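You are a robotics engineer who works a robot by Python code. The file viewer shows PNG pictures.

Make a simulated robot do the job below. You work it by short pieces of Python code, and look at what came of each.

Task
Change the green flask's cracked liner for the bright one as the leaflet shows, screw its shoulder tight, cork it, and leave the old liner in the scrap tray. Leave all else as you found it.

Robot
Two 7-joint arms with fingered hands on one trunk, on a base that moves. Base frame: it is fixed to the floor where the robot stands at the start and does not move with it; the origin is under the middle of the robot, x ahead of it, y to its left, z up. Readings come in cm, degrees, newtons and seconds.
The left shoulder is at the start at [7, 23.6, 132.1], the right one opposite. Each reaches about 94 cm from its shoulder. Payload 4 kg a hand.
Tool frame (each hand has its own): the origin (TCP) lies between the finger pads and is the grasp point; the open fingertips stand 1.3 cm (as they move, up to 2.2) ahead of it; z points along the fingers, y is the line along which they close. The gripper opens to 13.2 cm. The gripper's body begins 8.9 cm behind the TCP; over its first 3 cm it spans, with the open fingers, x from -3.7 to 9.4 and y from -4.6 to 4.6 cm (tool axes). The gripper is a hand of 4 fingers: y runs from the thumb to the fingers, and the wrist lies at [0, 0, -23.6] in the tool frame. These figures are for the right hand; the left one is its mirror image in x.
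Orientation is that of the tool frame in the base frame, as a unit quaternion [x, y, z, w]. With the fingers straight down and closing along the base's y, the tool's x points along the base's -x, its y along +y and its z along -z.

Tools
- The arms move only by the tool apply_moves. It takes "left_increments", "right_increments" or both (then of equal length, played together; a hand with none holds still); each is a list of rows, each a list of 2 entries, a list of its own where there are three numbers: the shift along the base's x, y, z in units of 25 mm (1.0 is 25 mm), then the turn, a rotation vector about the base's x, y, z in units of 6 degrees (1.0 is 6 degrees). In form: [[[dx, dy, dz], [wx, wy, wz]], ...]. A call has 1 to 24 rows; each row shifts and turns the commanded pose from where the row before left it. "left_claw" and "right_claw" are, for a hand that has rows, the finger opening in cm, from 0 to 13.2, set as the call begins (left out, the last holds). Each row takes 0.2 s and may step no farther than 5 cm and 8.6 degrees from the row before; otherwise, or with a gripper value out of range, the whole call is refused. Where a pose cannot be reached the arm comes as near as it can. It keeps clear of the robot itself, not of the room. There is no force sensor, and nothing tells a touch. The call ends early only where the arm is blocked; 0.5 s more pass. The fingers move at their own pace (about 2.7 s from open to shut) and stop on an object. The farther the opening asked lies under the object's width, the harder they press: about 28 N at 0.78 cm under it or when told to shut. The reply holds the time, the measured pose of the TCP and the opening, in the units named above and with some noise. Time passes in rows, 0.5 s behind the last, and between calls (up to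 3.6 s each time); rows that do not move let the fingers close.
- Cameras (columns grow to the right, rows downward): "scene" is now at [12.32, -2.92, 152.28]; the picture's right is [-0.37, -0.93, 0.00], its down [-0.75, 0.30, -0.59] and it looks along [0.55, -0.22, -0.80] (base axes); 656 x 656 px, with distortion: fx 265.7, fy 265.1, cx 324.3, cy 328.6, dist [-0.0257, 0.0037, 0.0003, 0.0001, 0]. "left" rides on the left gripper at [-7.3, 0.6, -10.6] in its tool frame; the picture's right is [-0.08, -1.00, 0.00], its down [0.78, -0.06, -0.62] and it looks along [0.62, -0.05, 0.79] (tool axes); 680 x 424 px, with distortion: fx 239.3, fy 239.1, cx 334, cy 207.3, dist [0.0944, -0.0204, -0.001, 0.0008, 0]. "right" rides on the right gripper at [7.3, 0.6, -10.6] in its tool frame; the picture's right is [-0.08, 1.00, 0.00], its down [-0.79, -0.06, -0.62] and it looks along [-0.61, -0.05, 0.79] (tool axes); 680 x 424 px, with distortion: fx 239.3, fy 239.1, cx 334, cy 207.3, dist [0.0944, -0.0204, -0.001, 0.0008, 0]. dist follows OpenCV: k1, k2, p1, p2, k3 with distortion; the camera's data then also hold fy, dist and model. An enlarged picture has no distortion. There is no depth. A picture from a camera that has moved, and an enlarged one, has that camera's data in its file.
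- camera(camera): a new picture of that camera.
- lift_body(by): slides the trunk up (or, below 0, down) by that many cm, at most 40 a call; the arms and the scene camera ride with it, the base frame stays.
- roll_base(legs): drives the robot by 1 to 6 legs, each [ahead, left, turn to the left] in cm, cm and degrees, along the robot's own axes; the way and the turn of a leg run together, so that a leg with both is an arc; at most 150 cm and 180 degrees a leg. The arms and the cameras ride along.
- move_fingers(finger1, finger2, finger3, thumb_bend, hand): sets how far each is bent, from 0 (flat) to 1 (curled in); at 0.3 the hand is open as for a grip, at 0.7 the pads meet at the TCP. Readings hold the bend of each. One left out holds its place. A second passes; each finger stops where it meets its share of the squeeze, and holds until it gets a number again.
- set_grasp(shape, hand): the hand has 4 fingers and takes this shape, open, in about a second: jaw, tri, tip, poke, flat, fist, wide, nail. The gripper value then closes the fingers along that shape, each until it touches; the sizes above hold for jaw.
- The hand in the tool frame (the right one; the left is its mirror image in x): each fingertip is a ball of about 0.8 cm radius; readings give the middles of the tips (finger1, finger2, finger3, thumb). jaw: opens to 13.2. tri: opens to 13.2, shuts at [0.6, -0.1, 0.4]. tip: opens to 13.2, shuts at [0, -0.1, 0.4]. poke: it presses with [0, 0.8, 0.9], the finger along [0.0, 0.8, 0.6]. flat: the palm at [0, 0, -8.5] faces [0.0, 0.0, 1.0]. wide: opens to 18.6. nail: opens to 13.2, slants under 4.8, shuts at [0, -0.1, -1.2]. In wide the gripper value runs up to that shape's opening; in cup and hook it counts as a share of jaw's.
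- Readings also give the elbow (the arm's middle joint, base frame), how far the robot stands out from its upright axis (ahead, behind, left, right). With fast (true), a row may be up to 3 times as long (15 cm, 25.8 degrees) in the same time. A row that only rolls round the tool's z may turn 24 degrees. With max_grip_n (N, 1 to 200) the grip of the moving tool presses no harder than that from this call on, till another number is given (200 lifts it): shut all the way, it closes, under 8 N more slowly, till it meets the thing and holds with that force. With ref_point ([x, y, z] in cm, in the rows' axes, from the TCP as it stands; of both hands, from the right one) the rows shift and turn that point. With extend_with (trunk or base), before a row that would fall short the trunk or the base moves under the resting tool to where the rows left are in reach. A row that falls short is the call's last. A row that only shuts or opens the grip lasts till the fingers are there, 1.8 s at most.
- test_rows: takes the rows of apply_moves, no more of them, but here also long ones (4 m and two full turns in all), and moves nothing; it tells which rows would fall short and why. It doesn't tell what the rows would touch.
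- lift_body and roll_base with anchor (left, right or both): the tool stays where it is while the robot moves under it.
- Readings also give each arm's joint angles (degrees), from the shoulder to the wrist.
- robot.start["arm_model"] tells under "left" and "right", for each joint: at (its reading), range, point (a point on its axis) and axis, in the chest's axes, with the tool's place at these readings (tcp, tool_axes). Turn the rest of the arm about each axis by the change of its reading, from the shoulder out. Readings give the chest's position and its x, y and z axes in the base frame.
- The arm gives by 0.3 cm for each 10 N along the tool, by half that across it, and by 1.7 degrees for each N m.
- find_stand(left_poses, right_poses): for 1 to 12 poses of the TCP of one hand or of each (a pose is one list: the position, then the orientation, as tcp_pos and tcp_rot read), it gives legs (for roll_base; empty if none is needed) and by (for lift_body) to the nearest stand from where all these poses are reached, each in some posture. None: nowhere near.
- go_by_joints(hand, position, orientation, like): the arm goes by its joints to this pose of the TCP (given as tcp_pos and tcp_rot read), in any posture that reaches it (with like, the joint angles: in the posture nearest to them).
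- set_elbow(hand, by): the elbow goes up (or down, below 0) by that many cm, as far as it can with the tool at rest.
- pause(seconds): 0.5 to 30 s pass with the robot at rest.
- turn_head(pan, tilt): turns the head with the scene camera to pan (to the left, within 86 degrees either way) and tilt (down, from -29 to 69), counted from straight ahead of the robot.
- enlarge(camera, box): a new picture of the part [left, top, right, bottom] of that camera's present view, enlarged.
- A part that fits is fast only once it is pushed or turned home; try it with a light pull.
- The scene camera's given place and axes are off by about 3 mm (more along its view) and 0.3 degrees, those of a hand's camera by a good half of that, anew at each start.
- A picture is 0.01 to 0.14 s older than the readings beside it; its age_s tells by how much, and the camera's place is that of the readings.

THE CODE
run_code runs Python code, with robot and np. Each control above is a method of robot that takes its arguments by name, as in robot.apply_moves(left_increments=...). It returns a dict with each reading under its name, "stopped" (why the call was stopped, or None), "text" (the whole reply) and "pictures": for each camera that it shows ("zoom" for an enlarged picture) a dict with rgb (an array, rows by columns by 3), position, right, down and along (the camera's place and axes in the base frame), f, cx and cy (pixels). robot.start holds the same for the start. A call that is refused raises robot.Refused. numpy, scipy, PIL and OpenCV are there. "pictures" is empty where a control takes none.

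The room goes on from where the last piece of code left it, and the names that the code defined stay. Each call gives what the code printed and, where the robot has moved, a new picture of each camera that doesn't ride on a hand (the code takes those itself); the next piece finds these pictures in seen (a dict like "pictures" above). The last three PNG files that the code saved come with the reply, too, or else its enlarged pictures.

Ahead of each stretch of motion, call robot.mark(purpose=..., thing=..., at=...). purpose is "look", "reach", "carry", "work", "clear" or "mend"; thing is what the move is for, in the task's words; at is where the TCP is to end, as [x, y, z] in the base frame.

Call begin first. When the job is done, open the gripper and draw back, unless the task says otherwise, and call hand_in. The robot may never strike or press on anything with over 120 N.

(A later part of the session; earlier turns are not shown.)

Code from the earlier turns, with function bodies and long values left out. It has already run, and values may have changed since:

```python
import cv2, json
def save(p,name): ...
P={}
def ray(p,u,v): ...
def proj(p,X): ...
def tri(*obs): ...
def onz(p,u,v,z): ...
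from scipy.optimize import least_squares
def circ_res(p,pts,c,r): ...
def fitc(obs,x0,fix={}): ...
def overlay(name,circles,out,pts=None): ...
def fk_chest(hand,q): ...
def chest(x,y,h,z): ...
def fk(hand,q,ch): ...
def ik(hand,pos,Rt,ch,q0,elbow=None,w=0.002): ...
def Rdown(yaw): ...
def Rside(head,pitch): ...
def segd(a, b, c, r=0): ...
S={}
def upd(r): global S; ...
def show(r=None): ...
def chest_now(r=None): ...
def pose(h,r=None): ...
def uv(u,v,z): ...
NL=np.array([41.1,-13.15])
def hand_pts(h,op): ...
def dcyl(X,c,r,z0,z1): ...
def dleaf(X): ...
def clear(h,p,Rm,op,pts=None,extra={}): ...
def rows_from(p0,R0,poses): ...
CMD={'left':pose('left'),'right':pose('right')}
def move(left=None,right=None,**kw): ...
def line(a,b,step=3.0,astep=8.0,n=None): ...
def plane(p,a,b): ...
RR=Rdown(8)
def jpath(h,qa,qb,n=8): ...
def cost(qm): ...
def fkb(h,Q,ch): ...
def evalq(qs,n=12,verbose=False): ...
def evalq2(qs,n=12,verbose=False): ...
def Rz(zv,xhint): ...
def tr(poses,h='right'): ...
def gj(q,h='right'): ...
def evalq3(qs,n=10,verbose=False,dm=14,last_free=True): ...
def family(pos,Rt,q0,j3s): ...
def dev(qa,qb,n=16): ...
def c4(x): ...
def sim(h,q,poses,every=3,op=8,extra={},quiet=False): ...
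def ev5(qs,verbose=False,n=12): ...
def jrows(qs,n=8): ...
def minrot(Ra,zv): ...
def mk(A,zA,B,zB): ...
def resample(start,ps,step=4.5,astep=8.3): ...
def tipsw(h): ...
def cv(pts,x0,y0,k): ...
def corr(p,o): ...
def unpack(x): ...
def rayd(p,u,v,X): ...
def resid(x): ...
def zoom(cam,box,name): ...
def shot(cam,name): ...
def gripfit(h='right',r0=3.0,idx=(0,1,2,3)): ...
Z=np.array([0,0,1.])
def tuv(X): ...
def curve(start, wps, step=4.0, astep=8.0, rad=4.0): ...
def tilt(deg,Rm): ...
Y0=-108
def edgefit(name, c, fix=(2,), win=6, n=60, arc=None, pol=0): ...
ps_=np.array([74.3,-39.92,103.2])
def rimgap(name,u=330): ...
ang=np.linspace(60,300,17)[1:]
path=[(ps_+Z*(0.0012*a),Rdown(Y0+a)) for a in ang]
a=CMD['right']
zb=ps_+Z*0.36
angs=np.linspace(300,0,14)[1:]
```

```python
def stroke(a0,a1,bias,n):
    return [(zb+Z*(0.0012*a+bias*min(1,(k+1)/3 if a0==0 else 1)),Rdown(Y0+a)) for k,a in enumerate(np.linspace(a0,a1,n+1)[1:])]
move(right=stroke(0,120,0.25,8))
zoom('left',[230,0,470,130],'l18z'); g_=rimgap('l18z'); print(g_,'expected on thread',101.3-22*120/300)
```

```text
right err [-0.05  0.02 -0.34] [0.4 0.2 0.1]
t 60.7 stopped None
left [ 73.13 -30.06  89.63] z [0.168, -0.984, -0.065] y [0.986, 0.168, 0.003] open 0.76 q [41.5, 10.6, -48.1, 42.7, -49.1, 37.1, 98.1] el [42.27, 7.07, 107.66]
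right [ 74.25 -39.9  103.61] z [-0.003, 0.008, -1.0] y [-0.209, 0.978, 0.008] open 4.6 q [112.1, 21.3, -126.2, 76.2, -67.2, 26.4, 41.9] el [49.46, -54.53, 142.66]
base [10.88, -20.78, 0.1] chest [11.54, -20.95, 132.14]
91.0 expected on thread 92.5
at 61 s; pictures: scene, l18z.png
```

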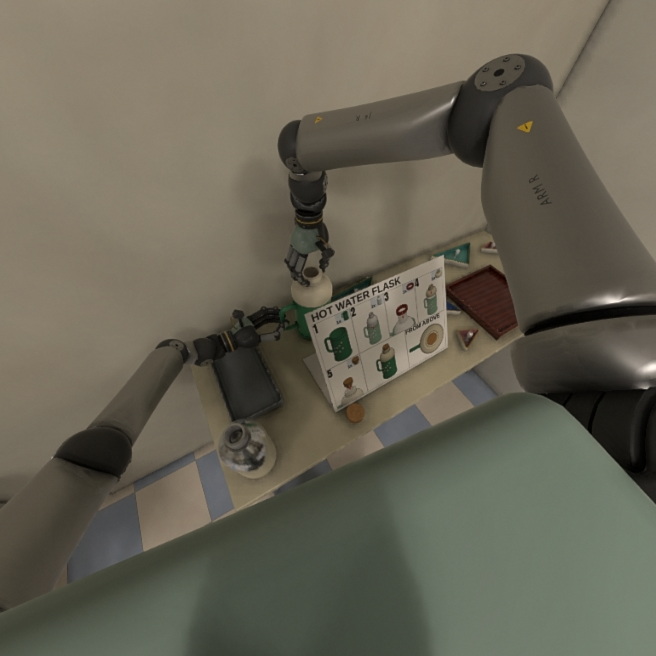

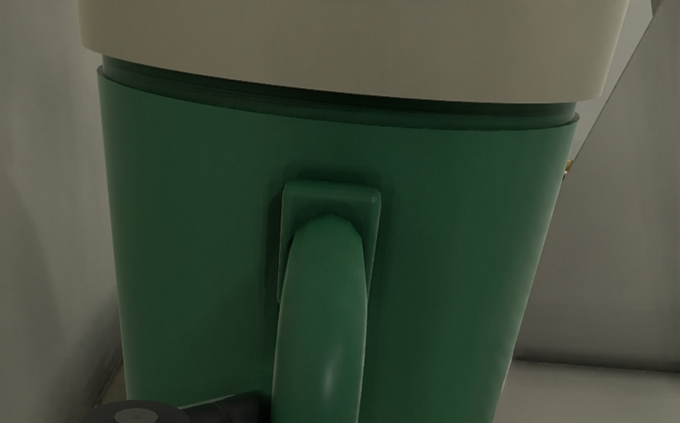

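```python
move(right=stroke(120,250,0.25,8))
zoom('left',[230,0,470,130],'l19z'); g_=rimgap('l19z'); print(g_,'expected on thread',91-22*130/300)
```

```text
right err [-0.1  -0.01 -0.23] [ 0.1  0.3 -0.2]
t 62.8 stopped None
left [ 73.14 -30.07  89.67] z [0.168, -0.984, -0.065] y [0.986, 0.168, 0.003] open 0.76 q [41.6, 10.5, -48.2, 42.5, -49.1, 37.1, 98.1] el [42.27, 6.86, 107.52]
right [ 74.2  -39.93 103.88] z [-0.006, 0.002, -1.0] y [-0.618, -0.786, 0.002] open 4.57 q [112.2, 21.0, -126.3, 76.1, -67.4, 26.7, -87.8] el [49.83, -54.37, 142.89]
base [10.87, -20.78, 0.1] chest [11.38, -20.8, 132.11]
80.9 expected on thread 81.46666666666667
at 63 s; pictures: scene, l19z.png
```

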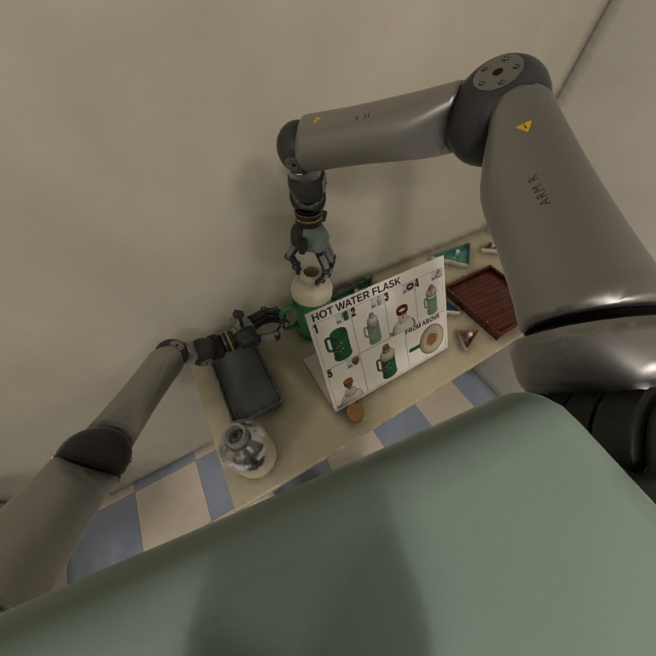

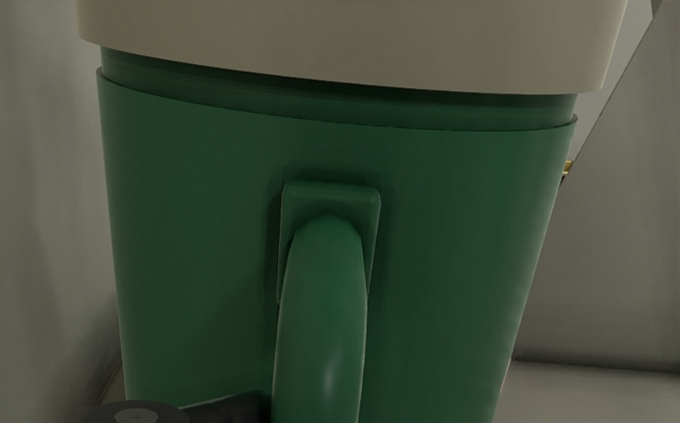

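```python
move(right=stroke(250,320,0.3,5))
zoom('left',[230,0,470,130],'l20z'); g_=rimgap('l20z'); print(g_,'expected on thread',80.9-23*70/300)
```

```text
right err [ 0.02 -0.03 -0.25] [0.1 0.  0. ]
t 64.3 stopped None
left [ 73.18 -30.07  89.68] z [0.171, -0.983, -0.064] y [0.985, 0.171, 0.002] open 0.76 q [41.7, 10.4, -48.4, 42.1, -49.0, 37.4, 98.0] el [42.36, 6.84, 107.66]
right [ 74.32 -39.95 103.99] z [-0.001, 0.002, -1.0] y [0.531, -0.848, -0.002] open 4.57 q [115.5, 19.2, -133.0, 78.0, -60.9, 30.1, -154.5] el [48.94, -53.57, 144.85]
base [10.88, -20.78, 0.1] chest [11.52, -20.83, 132.25]
75.0 expected on thread 75.53333333333335
at 64 s; pictures: scene, l20z.png
```

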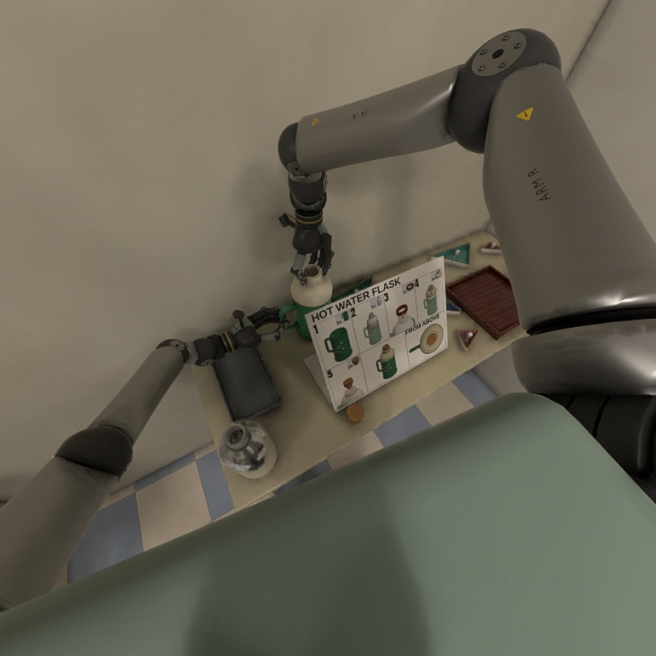

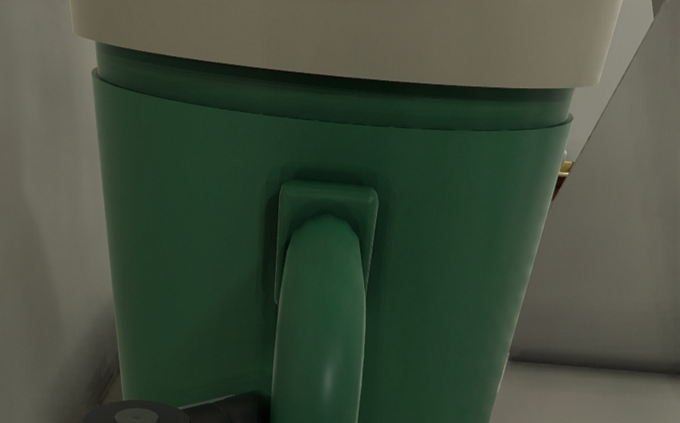

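```python
zb=ps_+Z*0.78
move(right=[(zb-Z*0.05,Rdown(Y0+320))])
angs=np.linspace(320,0,15)[1:]
move(right=[(zb-Z*0.05,Rdown(Y0+320))]*3+[(zb,Rdown(Y0+a)) for a in angs],right_claw=7.6)
move(right=[CMD['right']],right_claw=0.0)
gripfit(r0=3.6); zoom('left',[230,0,470,130],'l21z'); g0=rimgap('l21z'); print(g0)
move(right=stroke(0,120,0.3,8))
zoom('left',[230,0,470,130],'l22z'); g_=rimgap('l22z'); print(g_,'expected on thread',g0-1-24*120/300)
```

```text
right err [0.09 0.15 0.01] [-0.1 -0.   0.2]
t 64.8 stopped None
left [ 73.15 -30.03  89.63] z [0.171, -0.983, -0.066] y [0.985, 0.172, 0.002] open 0.77 q [41.7, 10.4, -48.4, 42.0, -49.0, 37.4, 98.0] el [42.36, 6.84, 107.66]
right [ 74.39 -39.77 103.94] z [0.001, -0.002, -1.0] y [0.532, -0.847, 0.002] open 4.57 q [115.5, 19.0, -133.0, 78.0, -61.0, 30.0, -154.4] el [49.41, -53.27, 144.96]
base [10.88, -20.78, 0.1] chest [11.49, -20.82, 132.26]
right err [ 0.08  0.03 -0.05] [ 0.1  0.2 -0.1]
t 69.7 stopped None
left [ 73.15 -29.85  89.59] z [0.169, -0.983, -0.066] y [0.986, 0.169, 0.002] open 0.79 q [41.4, 10.7, -48.0, 42.9, -49.3, 36.9, 98.1] el [42.26, 6.89, 107.38]
right [ 74.38 -39.89 103.93] z [-0.004, 0.002, -1.0] y [0.95, -0.311, -0.004] open 7.7 q [106.8, 23.3, -115.3, 73.3, -76.6, 20.1, 157.3] el [50.03, -55.18, 140.13]
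base [10.88, -20.78, 0.1] chest [11.55, -20.76, 131.93]
right err [ 0.09  0.02 -0.01] [0.1 0.2 0. ]
t 71.4 stopped None
left [ 73.15 -29.86  89.58] z [0.172, -0.983, -0.065] y [0.985, 0.172, 0.003] open 0.79 q [41.4, 10.7, -48.0, 42.8, -49.3, 36.9, 98.1] el [42.26, 6.89, 107.38]
right [ 74.39 -39.9  103.97] z [-0.004, 0.002, -1.0] y [0.951, -0.309, -0.004] open 4.94 q [106.9, 23.4, -115.3, 73.3, -76.5, 20.1, 157.1] el [50.03, -55.18, 140.13]
base [10.88, -20.78, 0.1] chest [11.55, -20.75, 131.93]
tips [[2.31, 2.98, 0.53], [0.02, 3.56, 0.63], [-2.24, 2.62, 0.6], [0.0, -3.79, 0.44]] centre(tool) [ 0.27 -0.11  0.55] r 2.89 res [ 0.01 -0.02  0.01 -0.  ] world [ 74.37 -39.61 103.42]
75.8
right err [ 0.11  0.13 -0.18] [0.1 0.  0.2]
t 73.7 stopped None
left [ 73.17 -29.96  89.64] z [0.169, -0.984, -0.064] y [0.986, 0.169, 0.003] open 0.79 q [41.5, 10.6, -48.0, 42.9, -49.2, 36.9, 98.1] el [42.26, 6.89, 107.38]
right [ 74.41 -39.79 104.24] z [-0.0, 0.002, -1.0] y [-0.211, 0.978, 0.002] open 4.57 q [113.5, 20.5, -128.0, 76.6, -66.0, 27.8, 42.9] el [49.46, -54.26, 143.72]
base [10.88, -20.78, 0.1] chest [11.6, -20.78, 131.98]
64.9 expected on thread 65.2
at 74 s; pictures: scene, l21z.png, l22z.png
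```

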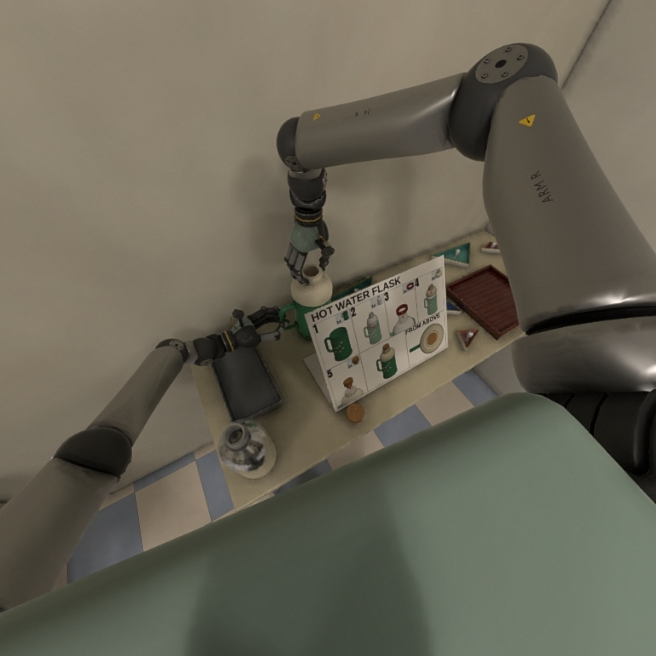

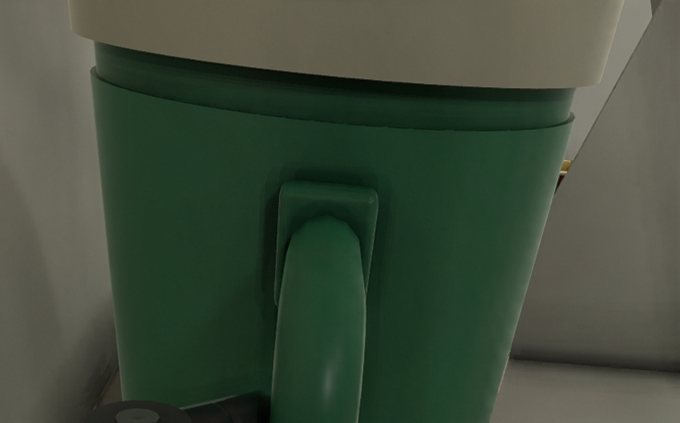

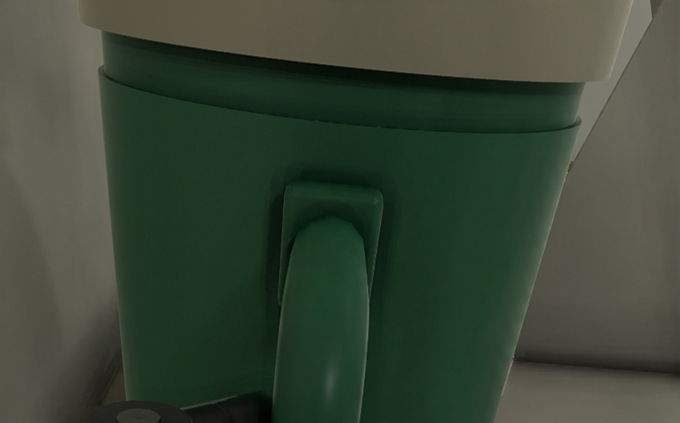

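```python
move(right=stroke(120,206,0.35,6))
zoom('left',[230,0,470,130],'l23z'); g_=rimgap('l23z'); print(g_,'expected on thread',64.9-24.5*86/300)
```

```text
right err [ 0.01  0.23 -0.34] [ 0.6 -0.   0.2]
t 75.4 stopped None
left [ 73.17 -29.98  89.68] z [0.169, -0.984, -0.064] y [0.986, 0.169, 0.003] open 0.79 q [41.3, 10.7, -47.5, 43.6, -49.3, 36.3, 98.3] el [42.21, 7.11, 107.47]
right [ 74.31 -39.69 104.24] z [0.001, 0.01, -1.0] y [-0.99, -0.142, -0.002] open 4.6 q [114.1, 20.4, -128.6, 76.9, -65.4, 28.6, -42.9] el [49.18, -53.87, 143.42]
base [10.87, -20.78, 0.1] chest [11.4, -20.84, 131.76]
58.3 expected on thread 57.87666666666667
at 75 s; pictures: scene, l23z.png
```

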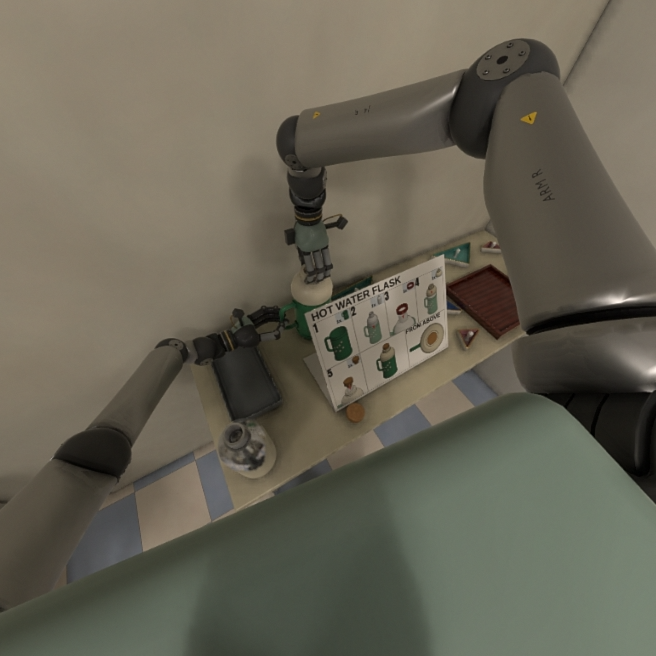

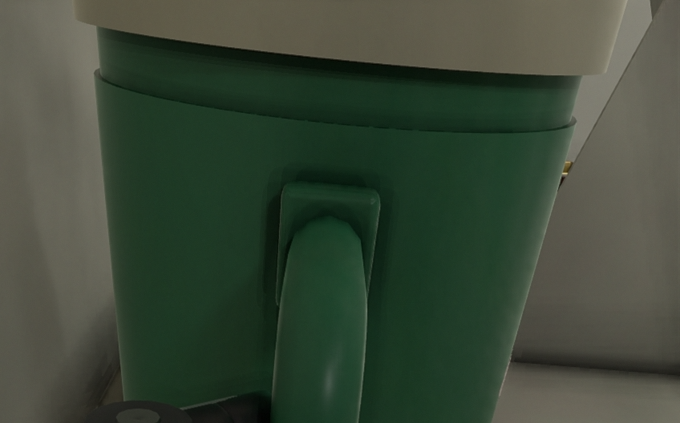

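```python
move(right=stroke(206,320,0.35,8))
zoom('left',[230,0,470,130],'l24z'); g_=rimgap('l24z'); print(g_,'expected on thread',58.3-24.5*114/300)
```

```text
right err [0.09 0.09 0.04] [ 0.4 -0.   0.3]
t 77.4 stopped None
left [ 73.09 -30.    89.65] z [0.171, -0.983, -0.064] y [0.985, 0.171, 0.002] open 0.62 q [41.6, 10.4, -48.2, 42.4, -49.2, 37.2, 98.0] el [42.25, 6.89, 107.7]
right [ 74.39 -39.83 104.75] z [0.0, 0.006, -1.0] y [0.534, -0.846, -0.005] open 4.55 q [116.0, 19.4, -132.0, 77.5, -62.5, 30.6, -155.3] el [49.01, -53.57, 145.01]
base [10.87, -20.78, 0.1] chest [11.49, -20.87, 132.04]
1.6 expected on thread 48.989999999999995
at 77 s; pictures: scene, l24z.png
```

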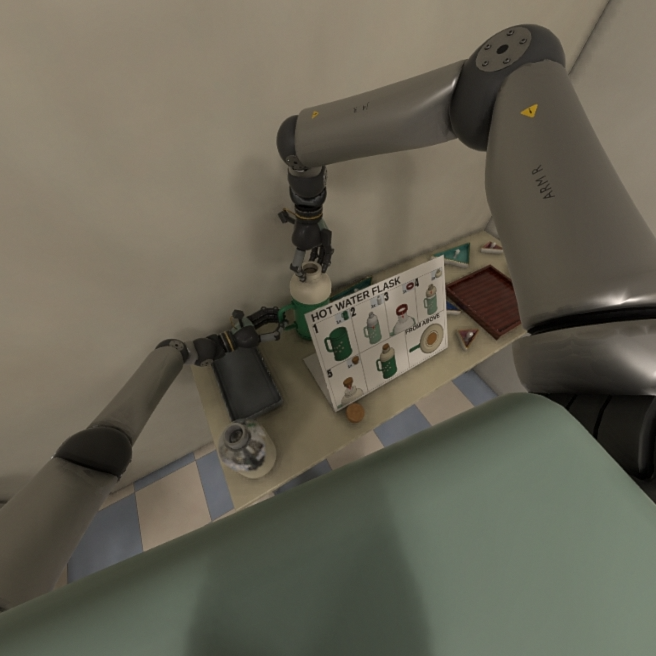

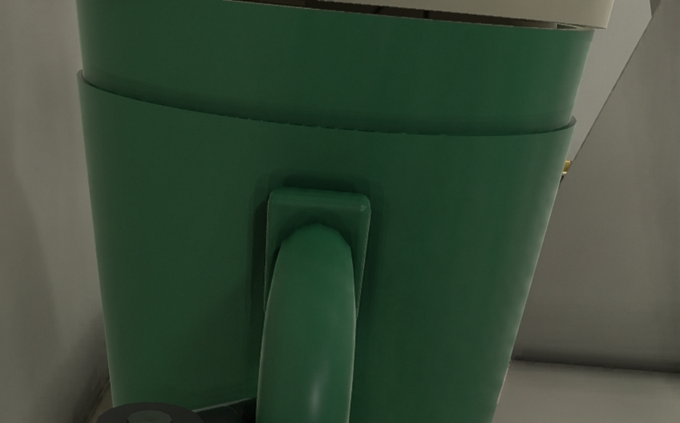

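```python
gripfit(r0=3.6); print(S['left_fingertips']); zoom('scene',[265,240,365,340],'s24'); shot('right','r24'); shot('left','l24')
```

```text
tips [[2.29, 2.79, 0.48], [0.01, 3.42, 0.46], [-2.25, 2.24, 0.46], [0.06, -3.47, 0.28]] centre(tool) [ 0.33 -0.03  0.42] r 2.65 res [-0.01  0.02 -0.01  0.  ] world [ 74.65 -39.63 104.33]
[[-2.31, 0.41, 0.21], [0.02, 0.57, 0.32], [2.25, 0.57, 0.33], [0.07, -0.52, -0.02]]
at 77 s; pictures: s24.png, r24.png, l24.png
```

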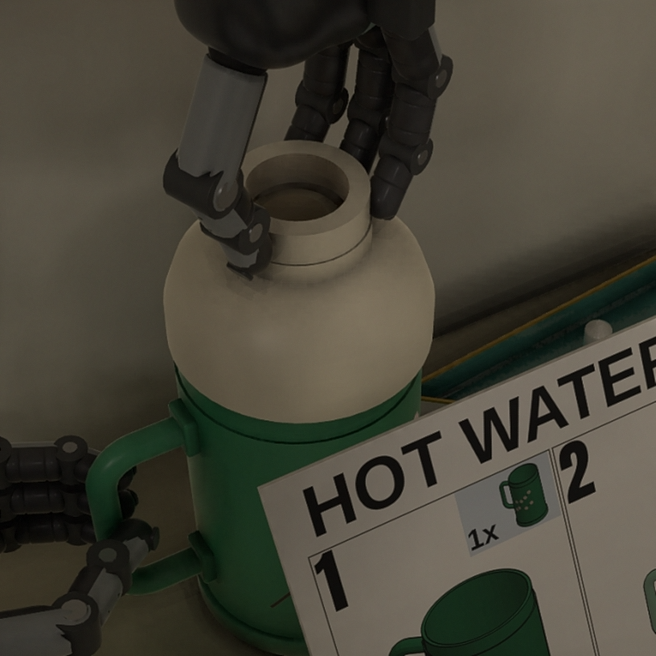

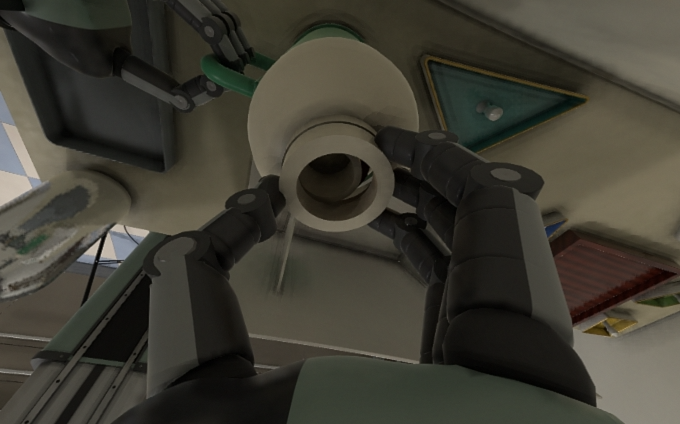

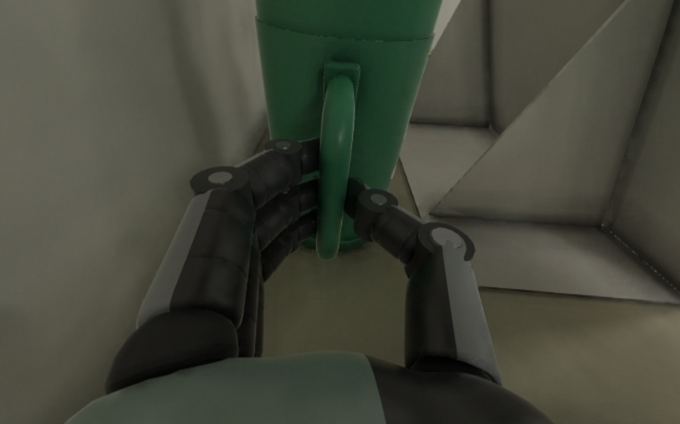

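```python
a=CMD['right']; SH=uv(41,-32.7,0)
robot.mark(purpose='carry',thing="flask's shoulder",at=(SH+Z*87.3).round(1).tolist())
move(right=[(a[0]+Z*dz,a[1]) for dz in (0.3,0.8,1.5,2.5,4,6,8.5)])
gripfit(r0=3.6); print(S['left_fingertips']); zoom('scene',[255,215,375,335],'s25'); shot('right','r25'); shot('left','l25')
```

```text
right err [0.07 0.18 0.23] [ 0.2  0.1 -0.2]
t 79.1 stopped None
left [ 73.19 -30.    89.57] z [0.17, -0.984, -0.061] y [0.985, 0.171, 0.0] open 0.01 q [41.6, 10.5, -48.2, 42.3, -49.3, 37.4, 98.0] el [42.25, 6.89, 107.7]
right [ 74.37 -39.74 113.44] z [-0.001, 0.004, -1.0] y [0.527, -0.85, -0.004] open 4.52 q [124.0, 17.6, -132.0, 75.0, -68.9, 38.7, -159.0] el [47.25, -52.57, 149.55]
base [10.87, -20.78, 0.1] chest [11.45, -20.84, 132.04]
tips [[2.29, 2.79, 0.48], [0.01, 3.42, 0.46], [-2.25, 2.24, 0.46], [0.06, -3.47, 0.28]] centre(tool) [ 0.33 -0.03  0.42] r 2.65 res [-0.01  0.02 -0.01  0.  ] world [ 74.63 -39.54 113.02]
[[-2.27, -0.49, 0.04], [-0.03, 1.06, 0.44], [2.33, -0.28, 0.07], [-0.03, 0.09, -0.21]]
at 79 s; pictures: scene, s25.png, r25.png, l25.png
```

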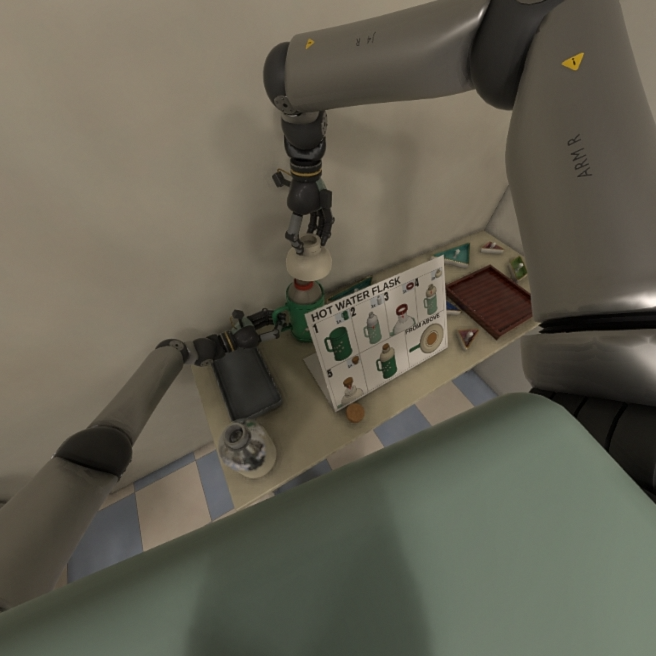

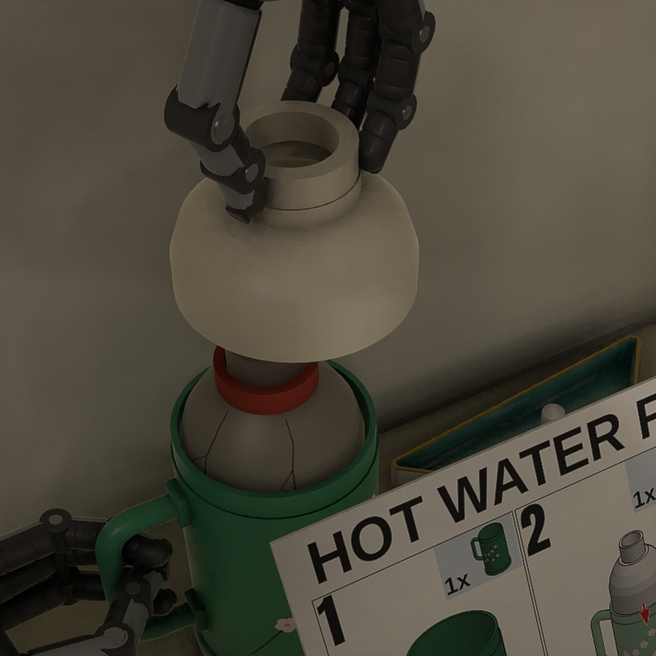

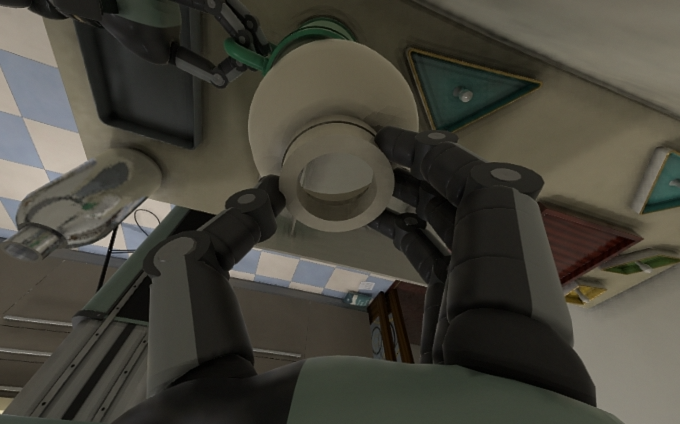

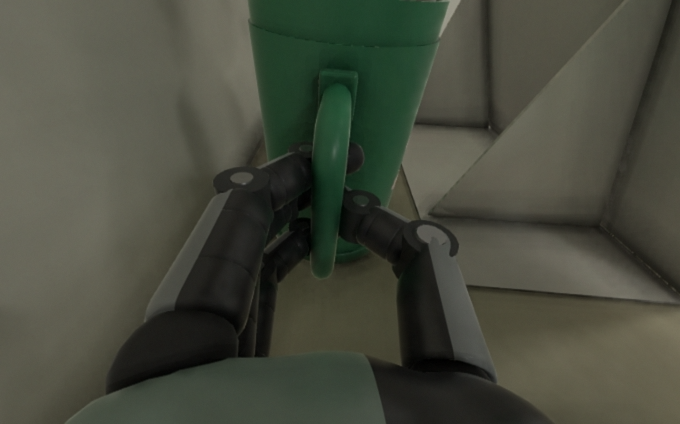

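```python
def circ3(c,n,r,m=72):
    n=np.array(n,float);n/=np.linalg.norm(n);a=np.cross(n,[0,1,0]);a/=np.linalg.norm(a);b=np.cross(n,a);t=np.linspace(0,2*np.pi,m,endpoint=False)
    return np.array(c)+r*(np.cos(t)[:,None]*a+np.sin(t)[:,None]*b)
def fitbody(obs,x0,prior=None):
    # rigid body of revolution: x=(cx,cy,cz of reference, tilt x, tilt y); obs: (picture, pixels, dz along axis, radius)
    def f(x):
        n=np.array([x[3],x[4],1.]);n/=np.linalg.norm(n);r=[]
        for pn,pts,dz,rad in obs:
            c=x[:3]+dz*n
            for u,v in pts:
                o,d=ray(pn,u,v); X=o+d*((c-o)@n)/(d@n); w=X-c; rr=np.linalg.norm(w); r.append((rr-rad)/np.sqrt(1+((w/rr@d)/(d@n))**2))
        return np.array(r)
    s=least_squares(f,np.array(x0,float),loss='soft_l1',f_scale=0.05); return s.x,np.sqrt(np.mean(s.fun**2))
x,e=fitbody([('s25',[(174,290),(205,335),(260,359),(310,362),(370,345),(412,303)],-7.76,5.77),('s25',[(275,103),(295,100),(335,108),(359,135),(345,167),(300,180),(270,176)],0,2.92),
 ('r25',[(280,185),(295,215),(340,232),(380,213),(394,182),(375,145),(335,133),(297,150)],0,2.92),('r25',[(275,63),(300,46),(335,40),(370,47),(397,65)],-7.76,5.77)],[74.6,-39.5,114.3,0,0])
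print(x,e,np.degrees(x[3:]))
overlay('s25',[],'o1.png',np.vstack([circ3(x[:3],[x[3],x[4],1],2.92),circ3(x[:3]-7.76*np.array([x[3],x[4],1]),[x[3],x[4],1],5.77)]))
shot_=S
```

```text
[ 74.79 -39.75 113.71   0.02  -0.03] 0.0700063055373541 [ 1.08 -1.62]
at 79 s; pictures: o1.png
```

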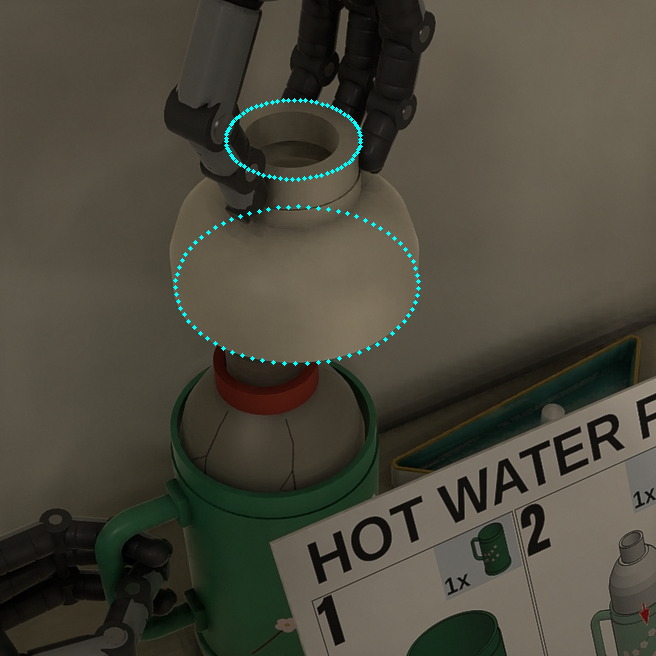

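```python
a=CMD['right']
path=curve(a,[(np.array([72.5,-37,116.5]),Rdown(195)),(uv(52,-32,116),Rdown(150)),(SH+Z*104,Rdown(115)),(SH+Z*90,Rdown(98))],step=4.0,astep=8.4)
path+=[(SH+Z*z,Rdown(98)) for z in (88.7,88.0,87.6,87.4)]
ch=chest_now(); print(len(path)); sim('right',S['right_joint angles'],path,op=6)
bot=np.array([p-Z*7.5 for p,_ in path]); print('leaf',min(dleaf(circ3(b,Z,5.8)).min() for b in bot).round(1),'liner',(dcyl(bot,NL,4.8,80,102.1)-5.8).min().round(1))
t=tr(path); print(t)
if 'every row' in t and len(path)<=24:
    move(right=path); zoom('right',[220,30,460,250],'r26z'); zoom('scene',[268,262,348,342],'s26f')
```

```text
19
0 [ 73. -38. 115.] [ 124.   17. -129.   75.  -72.   38. -150.] 0.0 [ 47. -52. 150.]
3 [ 66. -32. 116.] [ 126.   20. -117.   91.  -76.   33. -111.] 0.0 [ 46. -53. 150.]
6 [ 57. -26. 116.] [ 124.   19. -105.  108.  -77.   29.  -65.] 0.0 [ 47. -53. 150.]
9 [ 49. -26. 108.] [ 116.   21. -102.  126.  -74.   18.  -23.] 0.0 [ 49. -54. 146.]
12 [ 45. -27.  98.] [ 103.   19. -110.  131.  -70.   -0.    2.] 0.0 [ 51. -53. 139.]
15 [ 45. -27.  89.] [  92.   16. -118.  123.  -66.  -13.    6.] 0.0 [ 52. -51. 132.]
18 [ 45. -27.  87.] [  91.   16. -119.  122.  -65.  -14.    4.] 0.0 [ 52. -51. 131.]
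worst {'wall': 2.2, 'leaf': 3.7, 'flask': 7.0, 'liner': 5.0, 'table': 3.1} err 0.03
leaf 1.2 liner 3.5
every row is in reach
right fingertips at the last pose, as now bent (base frame): [[42.7, -29.3, 87.0], [41.8, -27.1, 87.0], [42.6, -24.7, 87.0], [48.5, -26.2, 87.2]]
right err [ 0.01 -0.06  0.12] [-0.2  0.3  0. ]
t 83.4 stopped None
left [ 73.2  -29.99  89.58] z [0.169, -0.984, -0.064] y [0.986, 0.169, -0.001] open 0.01 q [41.7, 10.4, -48.2, 42.1, -49.3, 37.4, 98.1] el [42.54, 6.74, 107.45]
right [ 45.16 -26.74  87.52] z [-0.005, -0.003, -1.0] y [-0.99, -0.14, 0.006] open 4.49 q [94.2, 13.9, -122.3, 122.3, -61.0, -12.3, 6.3] el [52.27, -50.09, 133.03]
base [10.87, -20.78, 0.1] chest [11.39, -20.83, 132.01]
at 83 s; pictures: scene, r26z.png, s26f.png
```

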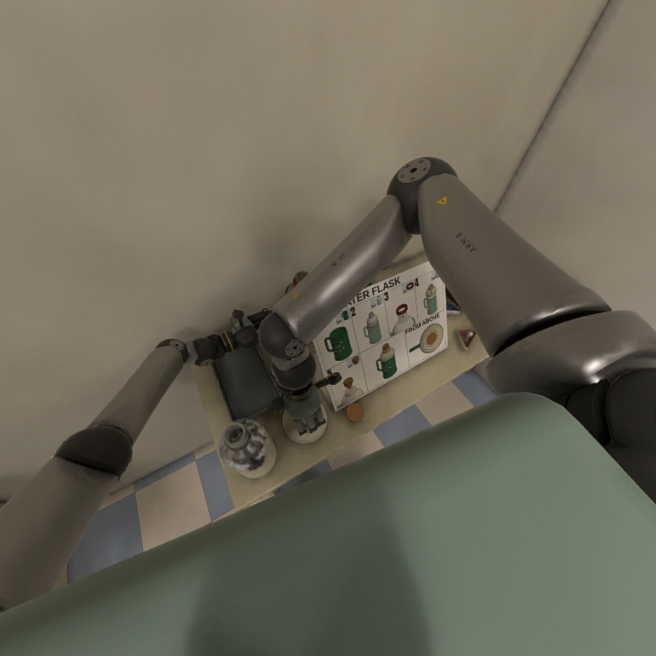

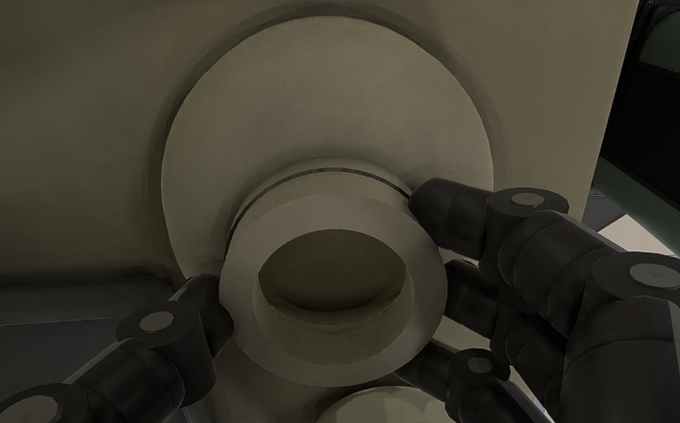

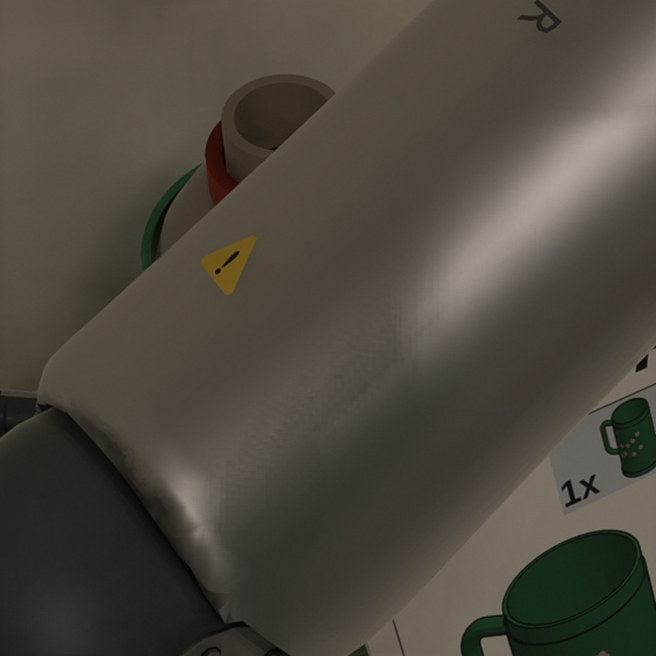

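```python
SHpose=CMD['right']
robot.mark(purpose='clear',thing="flask's shoulder",at=(SH+Z*92).round(1).tolist())
move(right=[CMD['right']],right_claw=7.8)
zoom('right',[220,30,460,250],'r27z'); S27=S
c,n,e=edgefit('r27z',[45.1,-27,87.8,2.92],win=25,fix=(3,)); print(c,n,e); overlay('r27z',[c],'o1.png'); SHfit=c
path=line(CMD['right'],(SH+Z*91,Rdown(98)),step=1.8)
path+=curve(path[-1],[(uv(43,-32,104),Rdown(75)),(uv(52,-35,113),Rdown(50)),(np.array([73,-38.5,113]),Rdown(14)),(np.array([74.5,-38.7,108]),RR)],step=4.2,astep=8.4,rad=3.5)
print(len(path)); sim('right',S['right_joint angles'],path,op=8)
t=tr(path); print(t)
```

```text
right err [ 0.03 -0.02  0.13] [-0.1  0.2 -0.1]
t 84.9 stopped None
left [ 73.2  -29.99  89.57] z [0.17, -0.983, -0.063] y [0.985, 0.171, -0.002] open 0.01 q [41.7, 10.4, -48.2, 42.1, -49.3, 37.4, 98.1] el [42.54, 6.74, 107.45]
right [ 45.18 -26.7   87.53] z [-0.004, -0.002, -1.0] y [-0.991, -0.137, 0.004] open 7.79 q [94.2, 13.8, -122.2, 122.3, -61.0, -12.4, 6.4] el [52.45, -50.02, 132.8]
base [10.87, -20.78, 0.1] chest [11.39, -20.83, 132.01]
[ 45.16 -27.13  87.84   2.92] 57 0.002
14
0 [ 45. -27.  89.] [  96.   15. -121.  124.  -62.  -11.    7.] 0.0 [ 52. -50. 134.]
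3 [ 46. -26.  99.] [ 107.   18. -111.  129.  -68.    3.   26.] 0.0 [ 51. -52. 141.]
6 [ 53. -27. 109.] [ 117.   22. -104.  120.  -74.   20.   38.] 0.0 [ 48. -55. 147.]
9 [ 63. -32. 113.] [ 119.   25. -109.  101.  -79.   25.   38.] 0.0 [ 47. -56. 147.]
12 [ 73. -38. 112.] [ 115.   22. -116.   75.  -80.   27.   38.] 0.0 [ 49. -54. 145.]
13 [ 74. -39. 108.] [ 111.   20. -117.   71.  -78.   25.   41.] 0.0 [ 50. -54. 143.]
worst {'wall': 5.7, 'leaf': 4.1, 'flask': 0.7, 'liner': 3.7, 'table': 4.9} err 0.02
every row is in reach
right fingertips at the last pose, as now bent (base frame): [[71.6, -34.4, 107.5], [73.9, -34.0, 107.6], [76.2, -33.8, 107.6], [75.2, -43.6, 107.8]]
at 85 s; pictures: scene, r27z.png, o1.png
```

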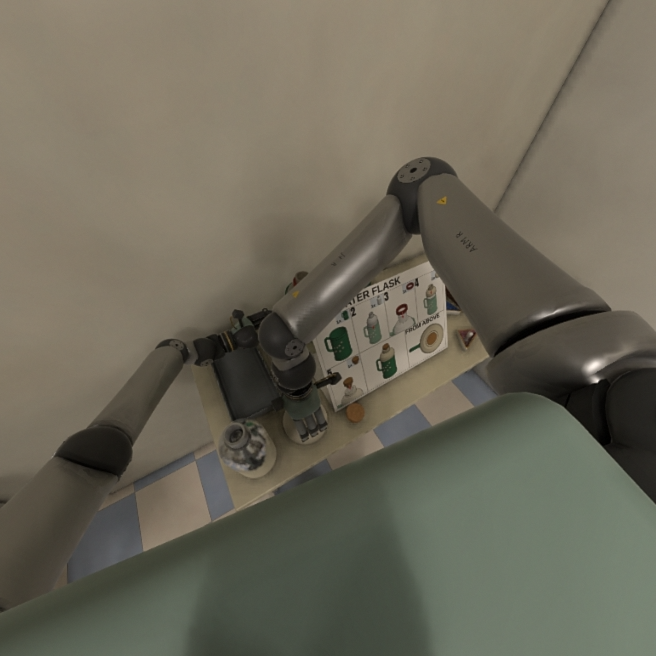

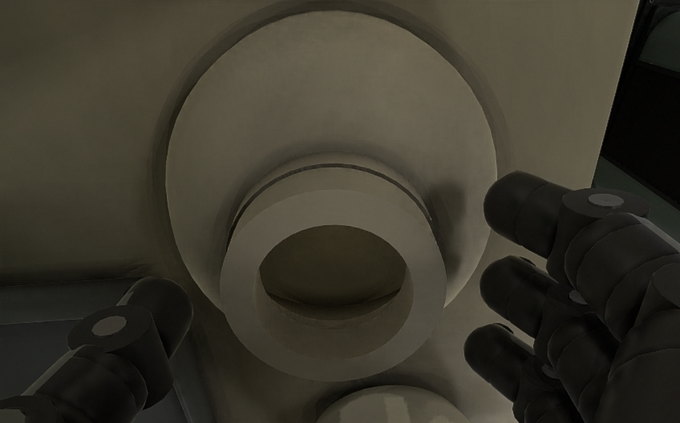

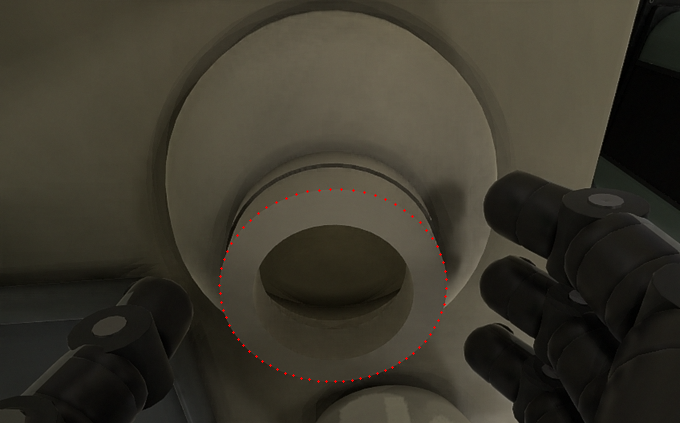

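```python
robot.mark(purpose='reach',thing='red ring',at=[74.5,-38.7,102])
move(right=path,right_claw=7.8)
shot('left','l28'); zoom('right',[230,20,450,220],'r28z'); zoom('scene',[268,255,348,335],'s28f'); print(S['left_fingertips'])
```

```text
right err [0.22 0.21 0.09] [-0.   0.1 -0.1]
t 88.3 stopped None
left [ 73.18 -29.98  89.57] z [0.167, -0.984, -0.064] y [0.986, 0.167, 0.001] open 0.01 q [41.5, 10.6, -48.0, 42.6, -49.3, 37.1, 98.1] el [42.3, 6.82, 107.71]
right [ 74.72 -38.49 108.09] z [-0.002, -0.0, -1.0] y [-0.138, 0.99, 0.0] open 7.83 q [116.0, 18.5, -125.9, 74.1, -70.5, 30.8, 45.5] el [48.99, -52.92, 145.04]
base [10.88, -20.78, 0.1] chest [11.41, -20.87, 131.97]
[[-2.34, -0.78, -0.12], [0.0, 1.17, 0.75], [2.29, -0.44, 0.19], [-0.03, 0.5, -0.34]]
at 88 s; pictures: scene, l28.png, r28z.png, s28f.png
```

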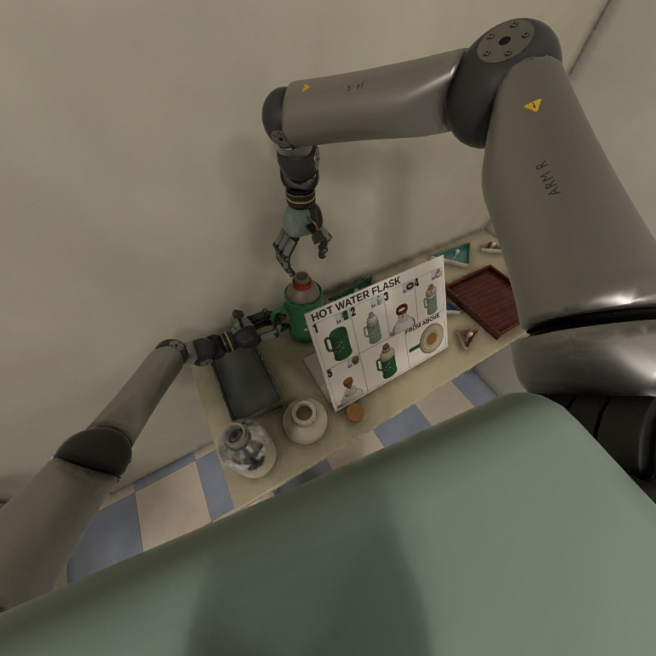

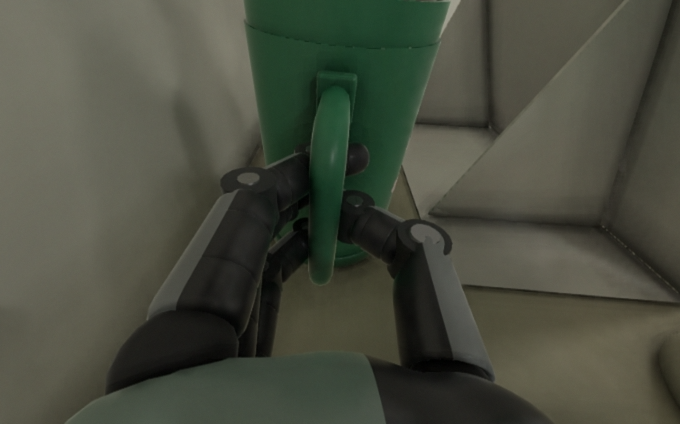

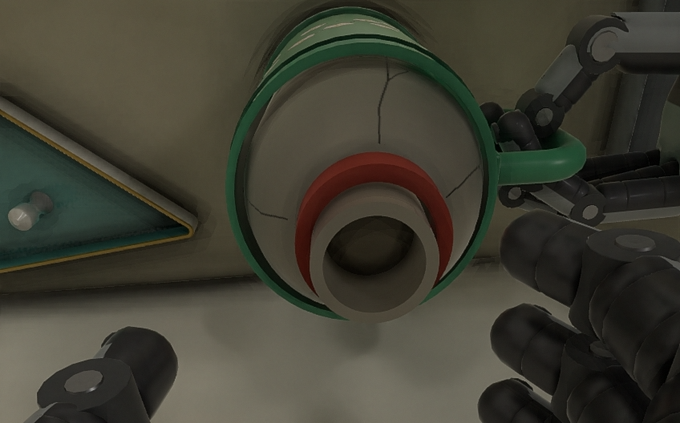

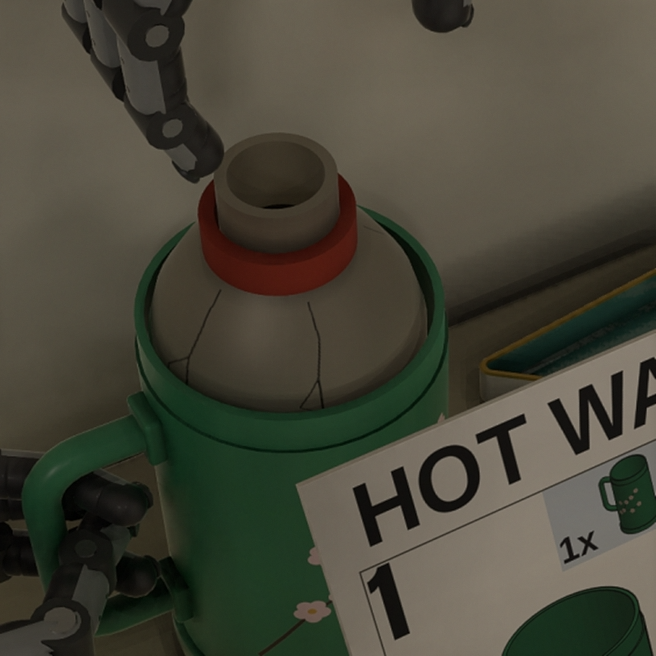

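```python
print('body top r',edgefit('r28z',[74.4,-38.3,97.6,5.45],win=18,fix=(2,)),' s',edgefit('s28f',[74.4,-38.3,97.6,5.45],win=14,fix=(2,)))
bt_r=[(226,190),(245,100),(290,55),(350,42),(420,55),(475,105),(497,175),(478,255),(435,302),(320,318),(255,272)]
bt_s=[(135,315),(150,260),(190,225),(400,225),(435,265),(446,310),(420,372),(360,408),(290,420),(210,408),(155,368)]
print(fitc([('r28z',bt_r),('s28f',bt_s)],[74.4,-38.3,97.6,5.45]))
x,e=fitbody([('r28z',bt_r,0,5.45),('s28f',bt_s,0,5.45),('r28z',[(285,38),(310,15),(345,7),(380,14),(410,35)],-16.9,5.94),('l28',[(322,262),(345,265),(365,257)],-17.4,5.94),('l28',[(246,23),(290,39),(340,47),(390,48),(438,41)],-1.6,5.6)],[74.4,-38.3,97.6,0,0]); print(x,np.degrees(x[3:]),e)
lt2_r=[(309,262),(325,215),(372,196),(420,215),(440,262),(420,305),(375,322),(328,305)]
lt2_s=[(214,171),(235,143),(276,133),(318,143),(338,171),(318,199),(276,209),(235,199)]
print('liner top',fitc([('r28z',lt2_r),('s28f',lt2_s)],[74.4,-38.3,103.6,2]))
rg_r=[(296,250),(305,200),(335,175),(372,165),(415,178),(445,210),(453,245)]
rg_s=[(198,212),(215,245),(276,263),(335,247),(357,212),(345,183)]
print('ring top',fitc([('r28z',rg_r),('s28f',rg_s)],[74.4,-38.3,102,2.5]))
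```

```text
body top r (array([ 73.85, -37.49,  97.6 ,   5.12]), 58, 0.054)  s (array([ 74.23, -38.  ,  97.6 ,   5.45]), 35, 0.073)
(array([ 74.37, -37.35,  97.45,   5.42]), 0.105)
[ 74.36 -37.39  97.54  -0.01   0.01] [-0.53  0.31] 0.13060141471703157
liner top (array([ 74.09, -37.23, 103.84,   1.94]), 0.108)
ring top (array([ 74.31, -37.17, 101.99,   2.59]), 0.063)
at 88 s; pictures: none, as the robot has not moved
```

```python
zoom('left',[250,60,420,300],'l28z'); zoom('scene',[250,295,310,355],'s28h')
```

```text
at 88 s; pictures: l28z.png, s28h.png
```

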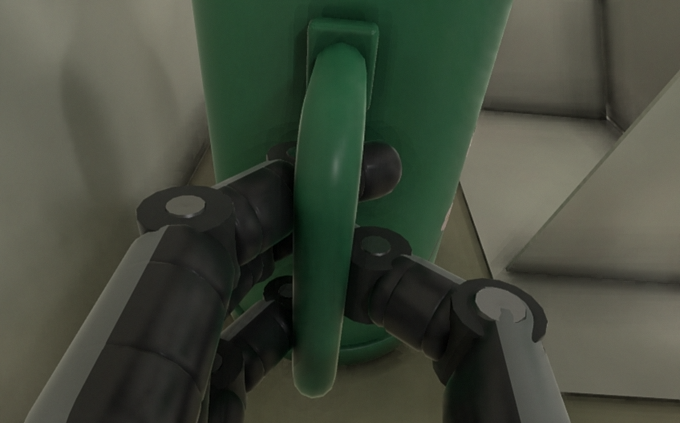

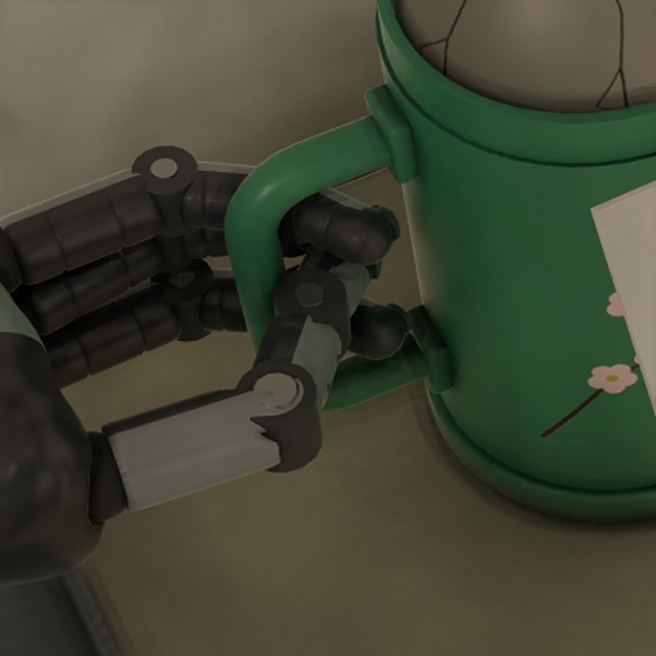

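```python
p,Rm=pose('left')
pl=[plane('l28z',(329,200),(317,350)),plane('s28h',(252,240),(266,320))]
A=np.array([n[:2] for o,n in pl]);b=np.array([n@o-n[2]*90 for o,n in pl]);xb=np.linalg.solve(A,b);bt=Rm.T@(np.r_[xb,90]-p);print(xb,bt,np.linalg.norm(xb-[74.37,-37.4]))
print('ring bottom',fitc([('s28f',[(203,250),(225,281),(276,295),(330,281),(353,250)])],[74.3,-37.2,101,2.55],{0:74.31,1:-37.17}))
for n in ('r28z','s28f'): print(edgefit(n,[74.3,-37.2,102.0,2.59],win=8,fix=(2,)),edgefit(n,[74.1,-37.23,103.7,1.97],win=8,fix=(2,)))
```

```text
[ 72.8  -27.21] [-0.25  0.09 -2.81] 10.305233183605647
ring bottom (array([ 74.31, -37.17, 100.59,   2.56]), 0.054)
(array([ 74.27, -37.16, 102.  ,   2.61]), 43, 0.002) (array([ 74.21, -37.27, 103.7 ,   1.98]), 50, 0.008)
(array([ 74.35, -37.12, 102.  ,   2.6 ]), 43, 0.004) (array([ 74.1 , -37.11, 103.7 ,   1.99]), 51, 0.003)
at 88 s; pictures: none, as the robot has not moved
```

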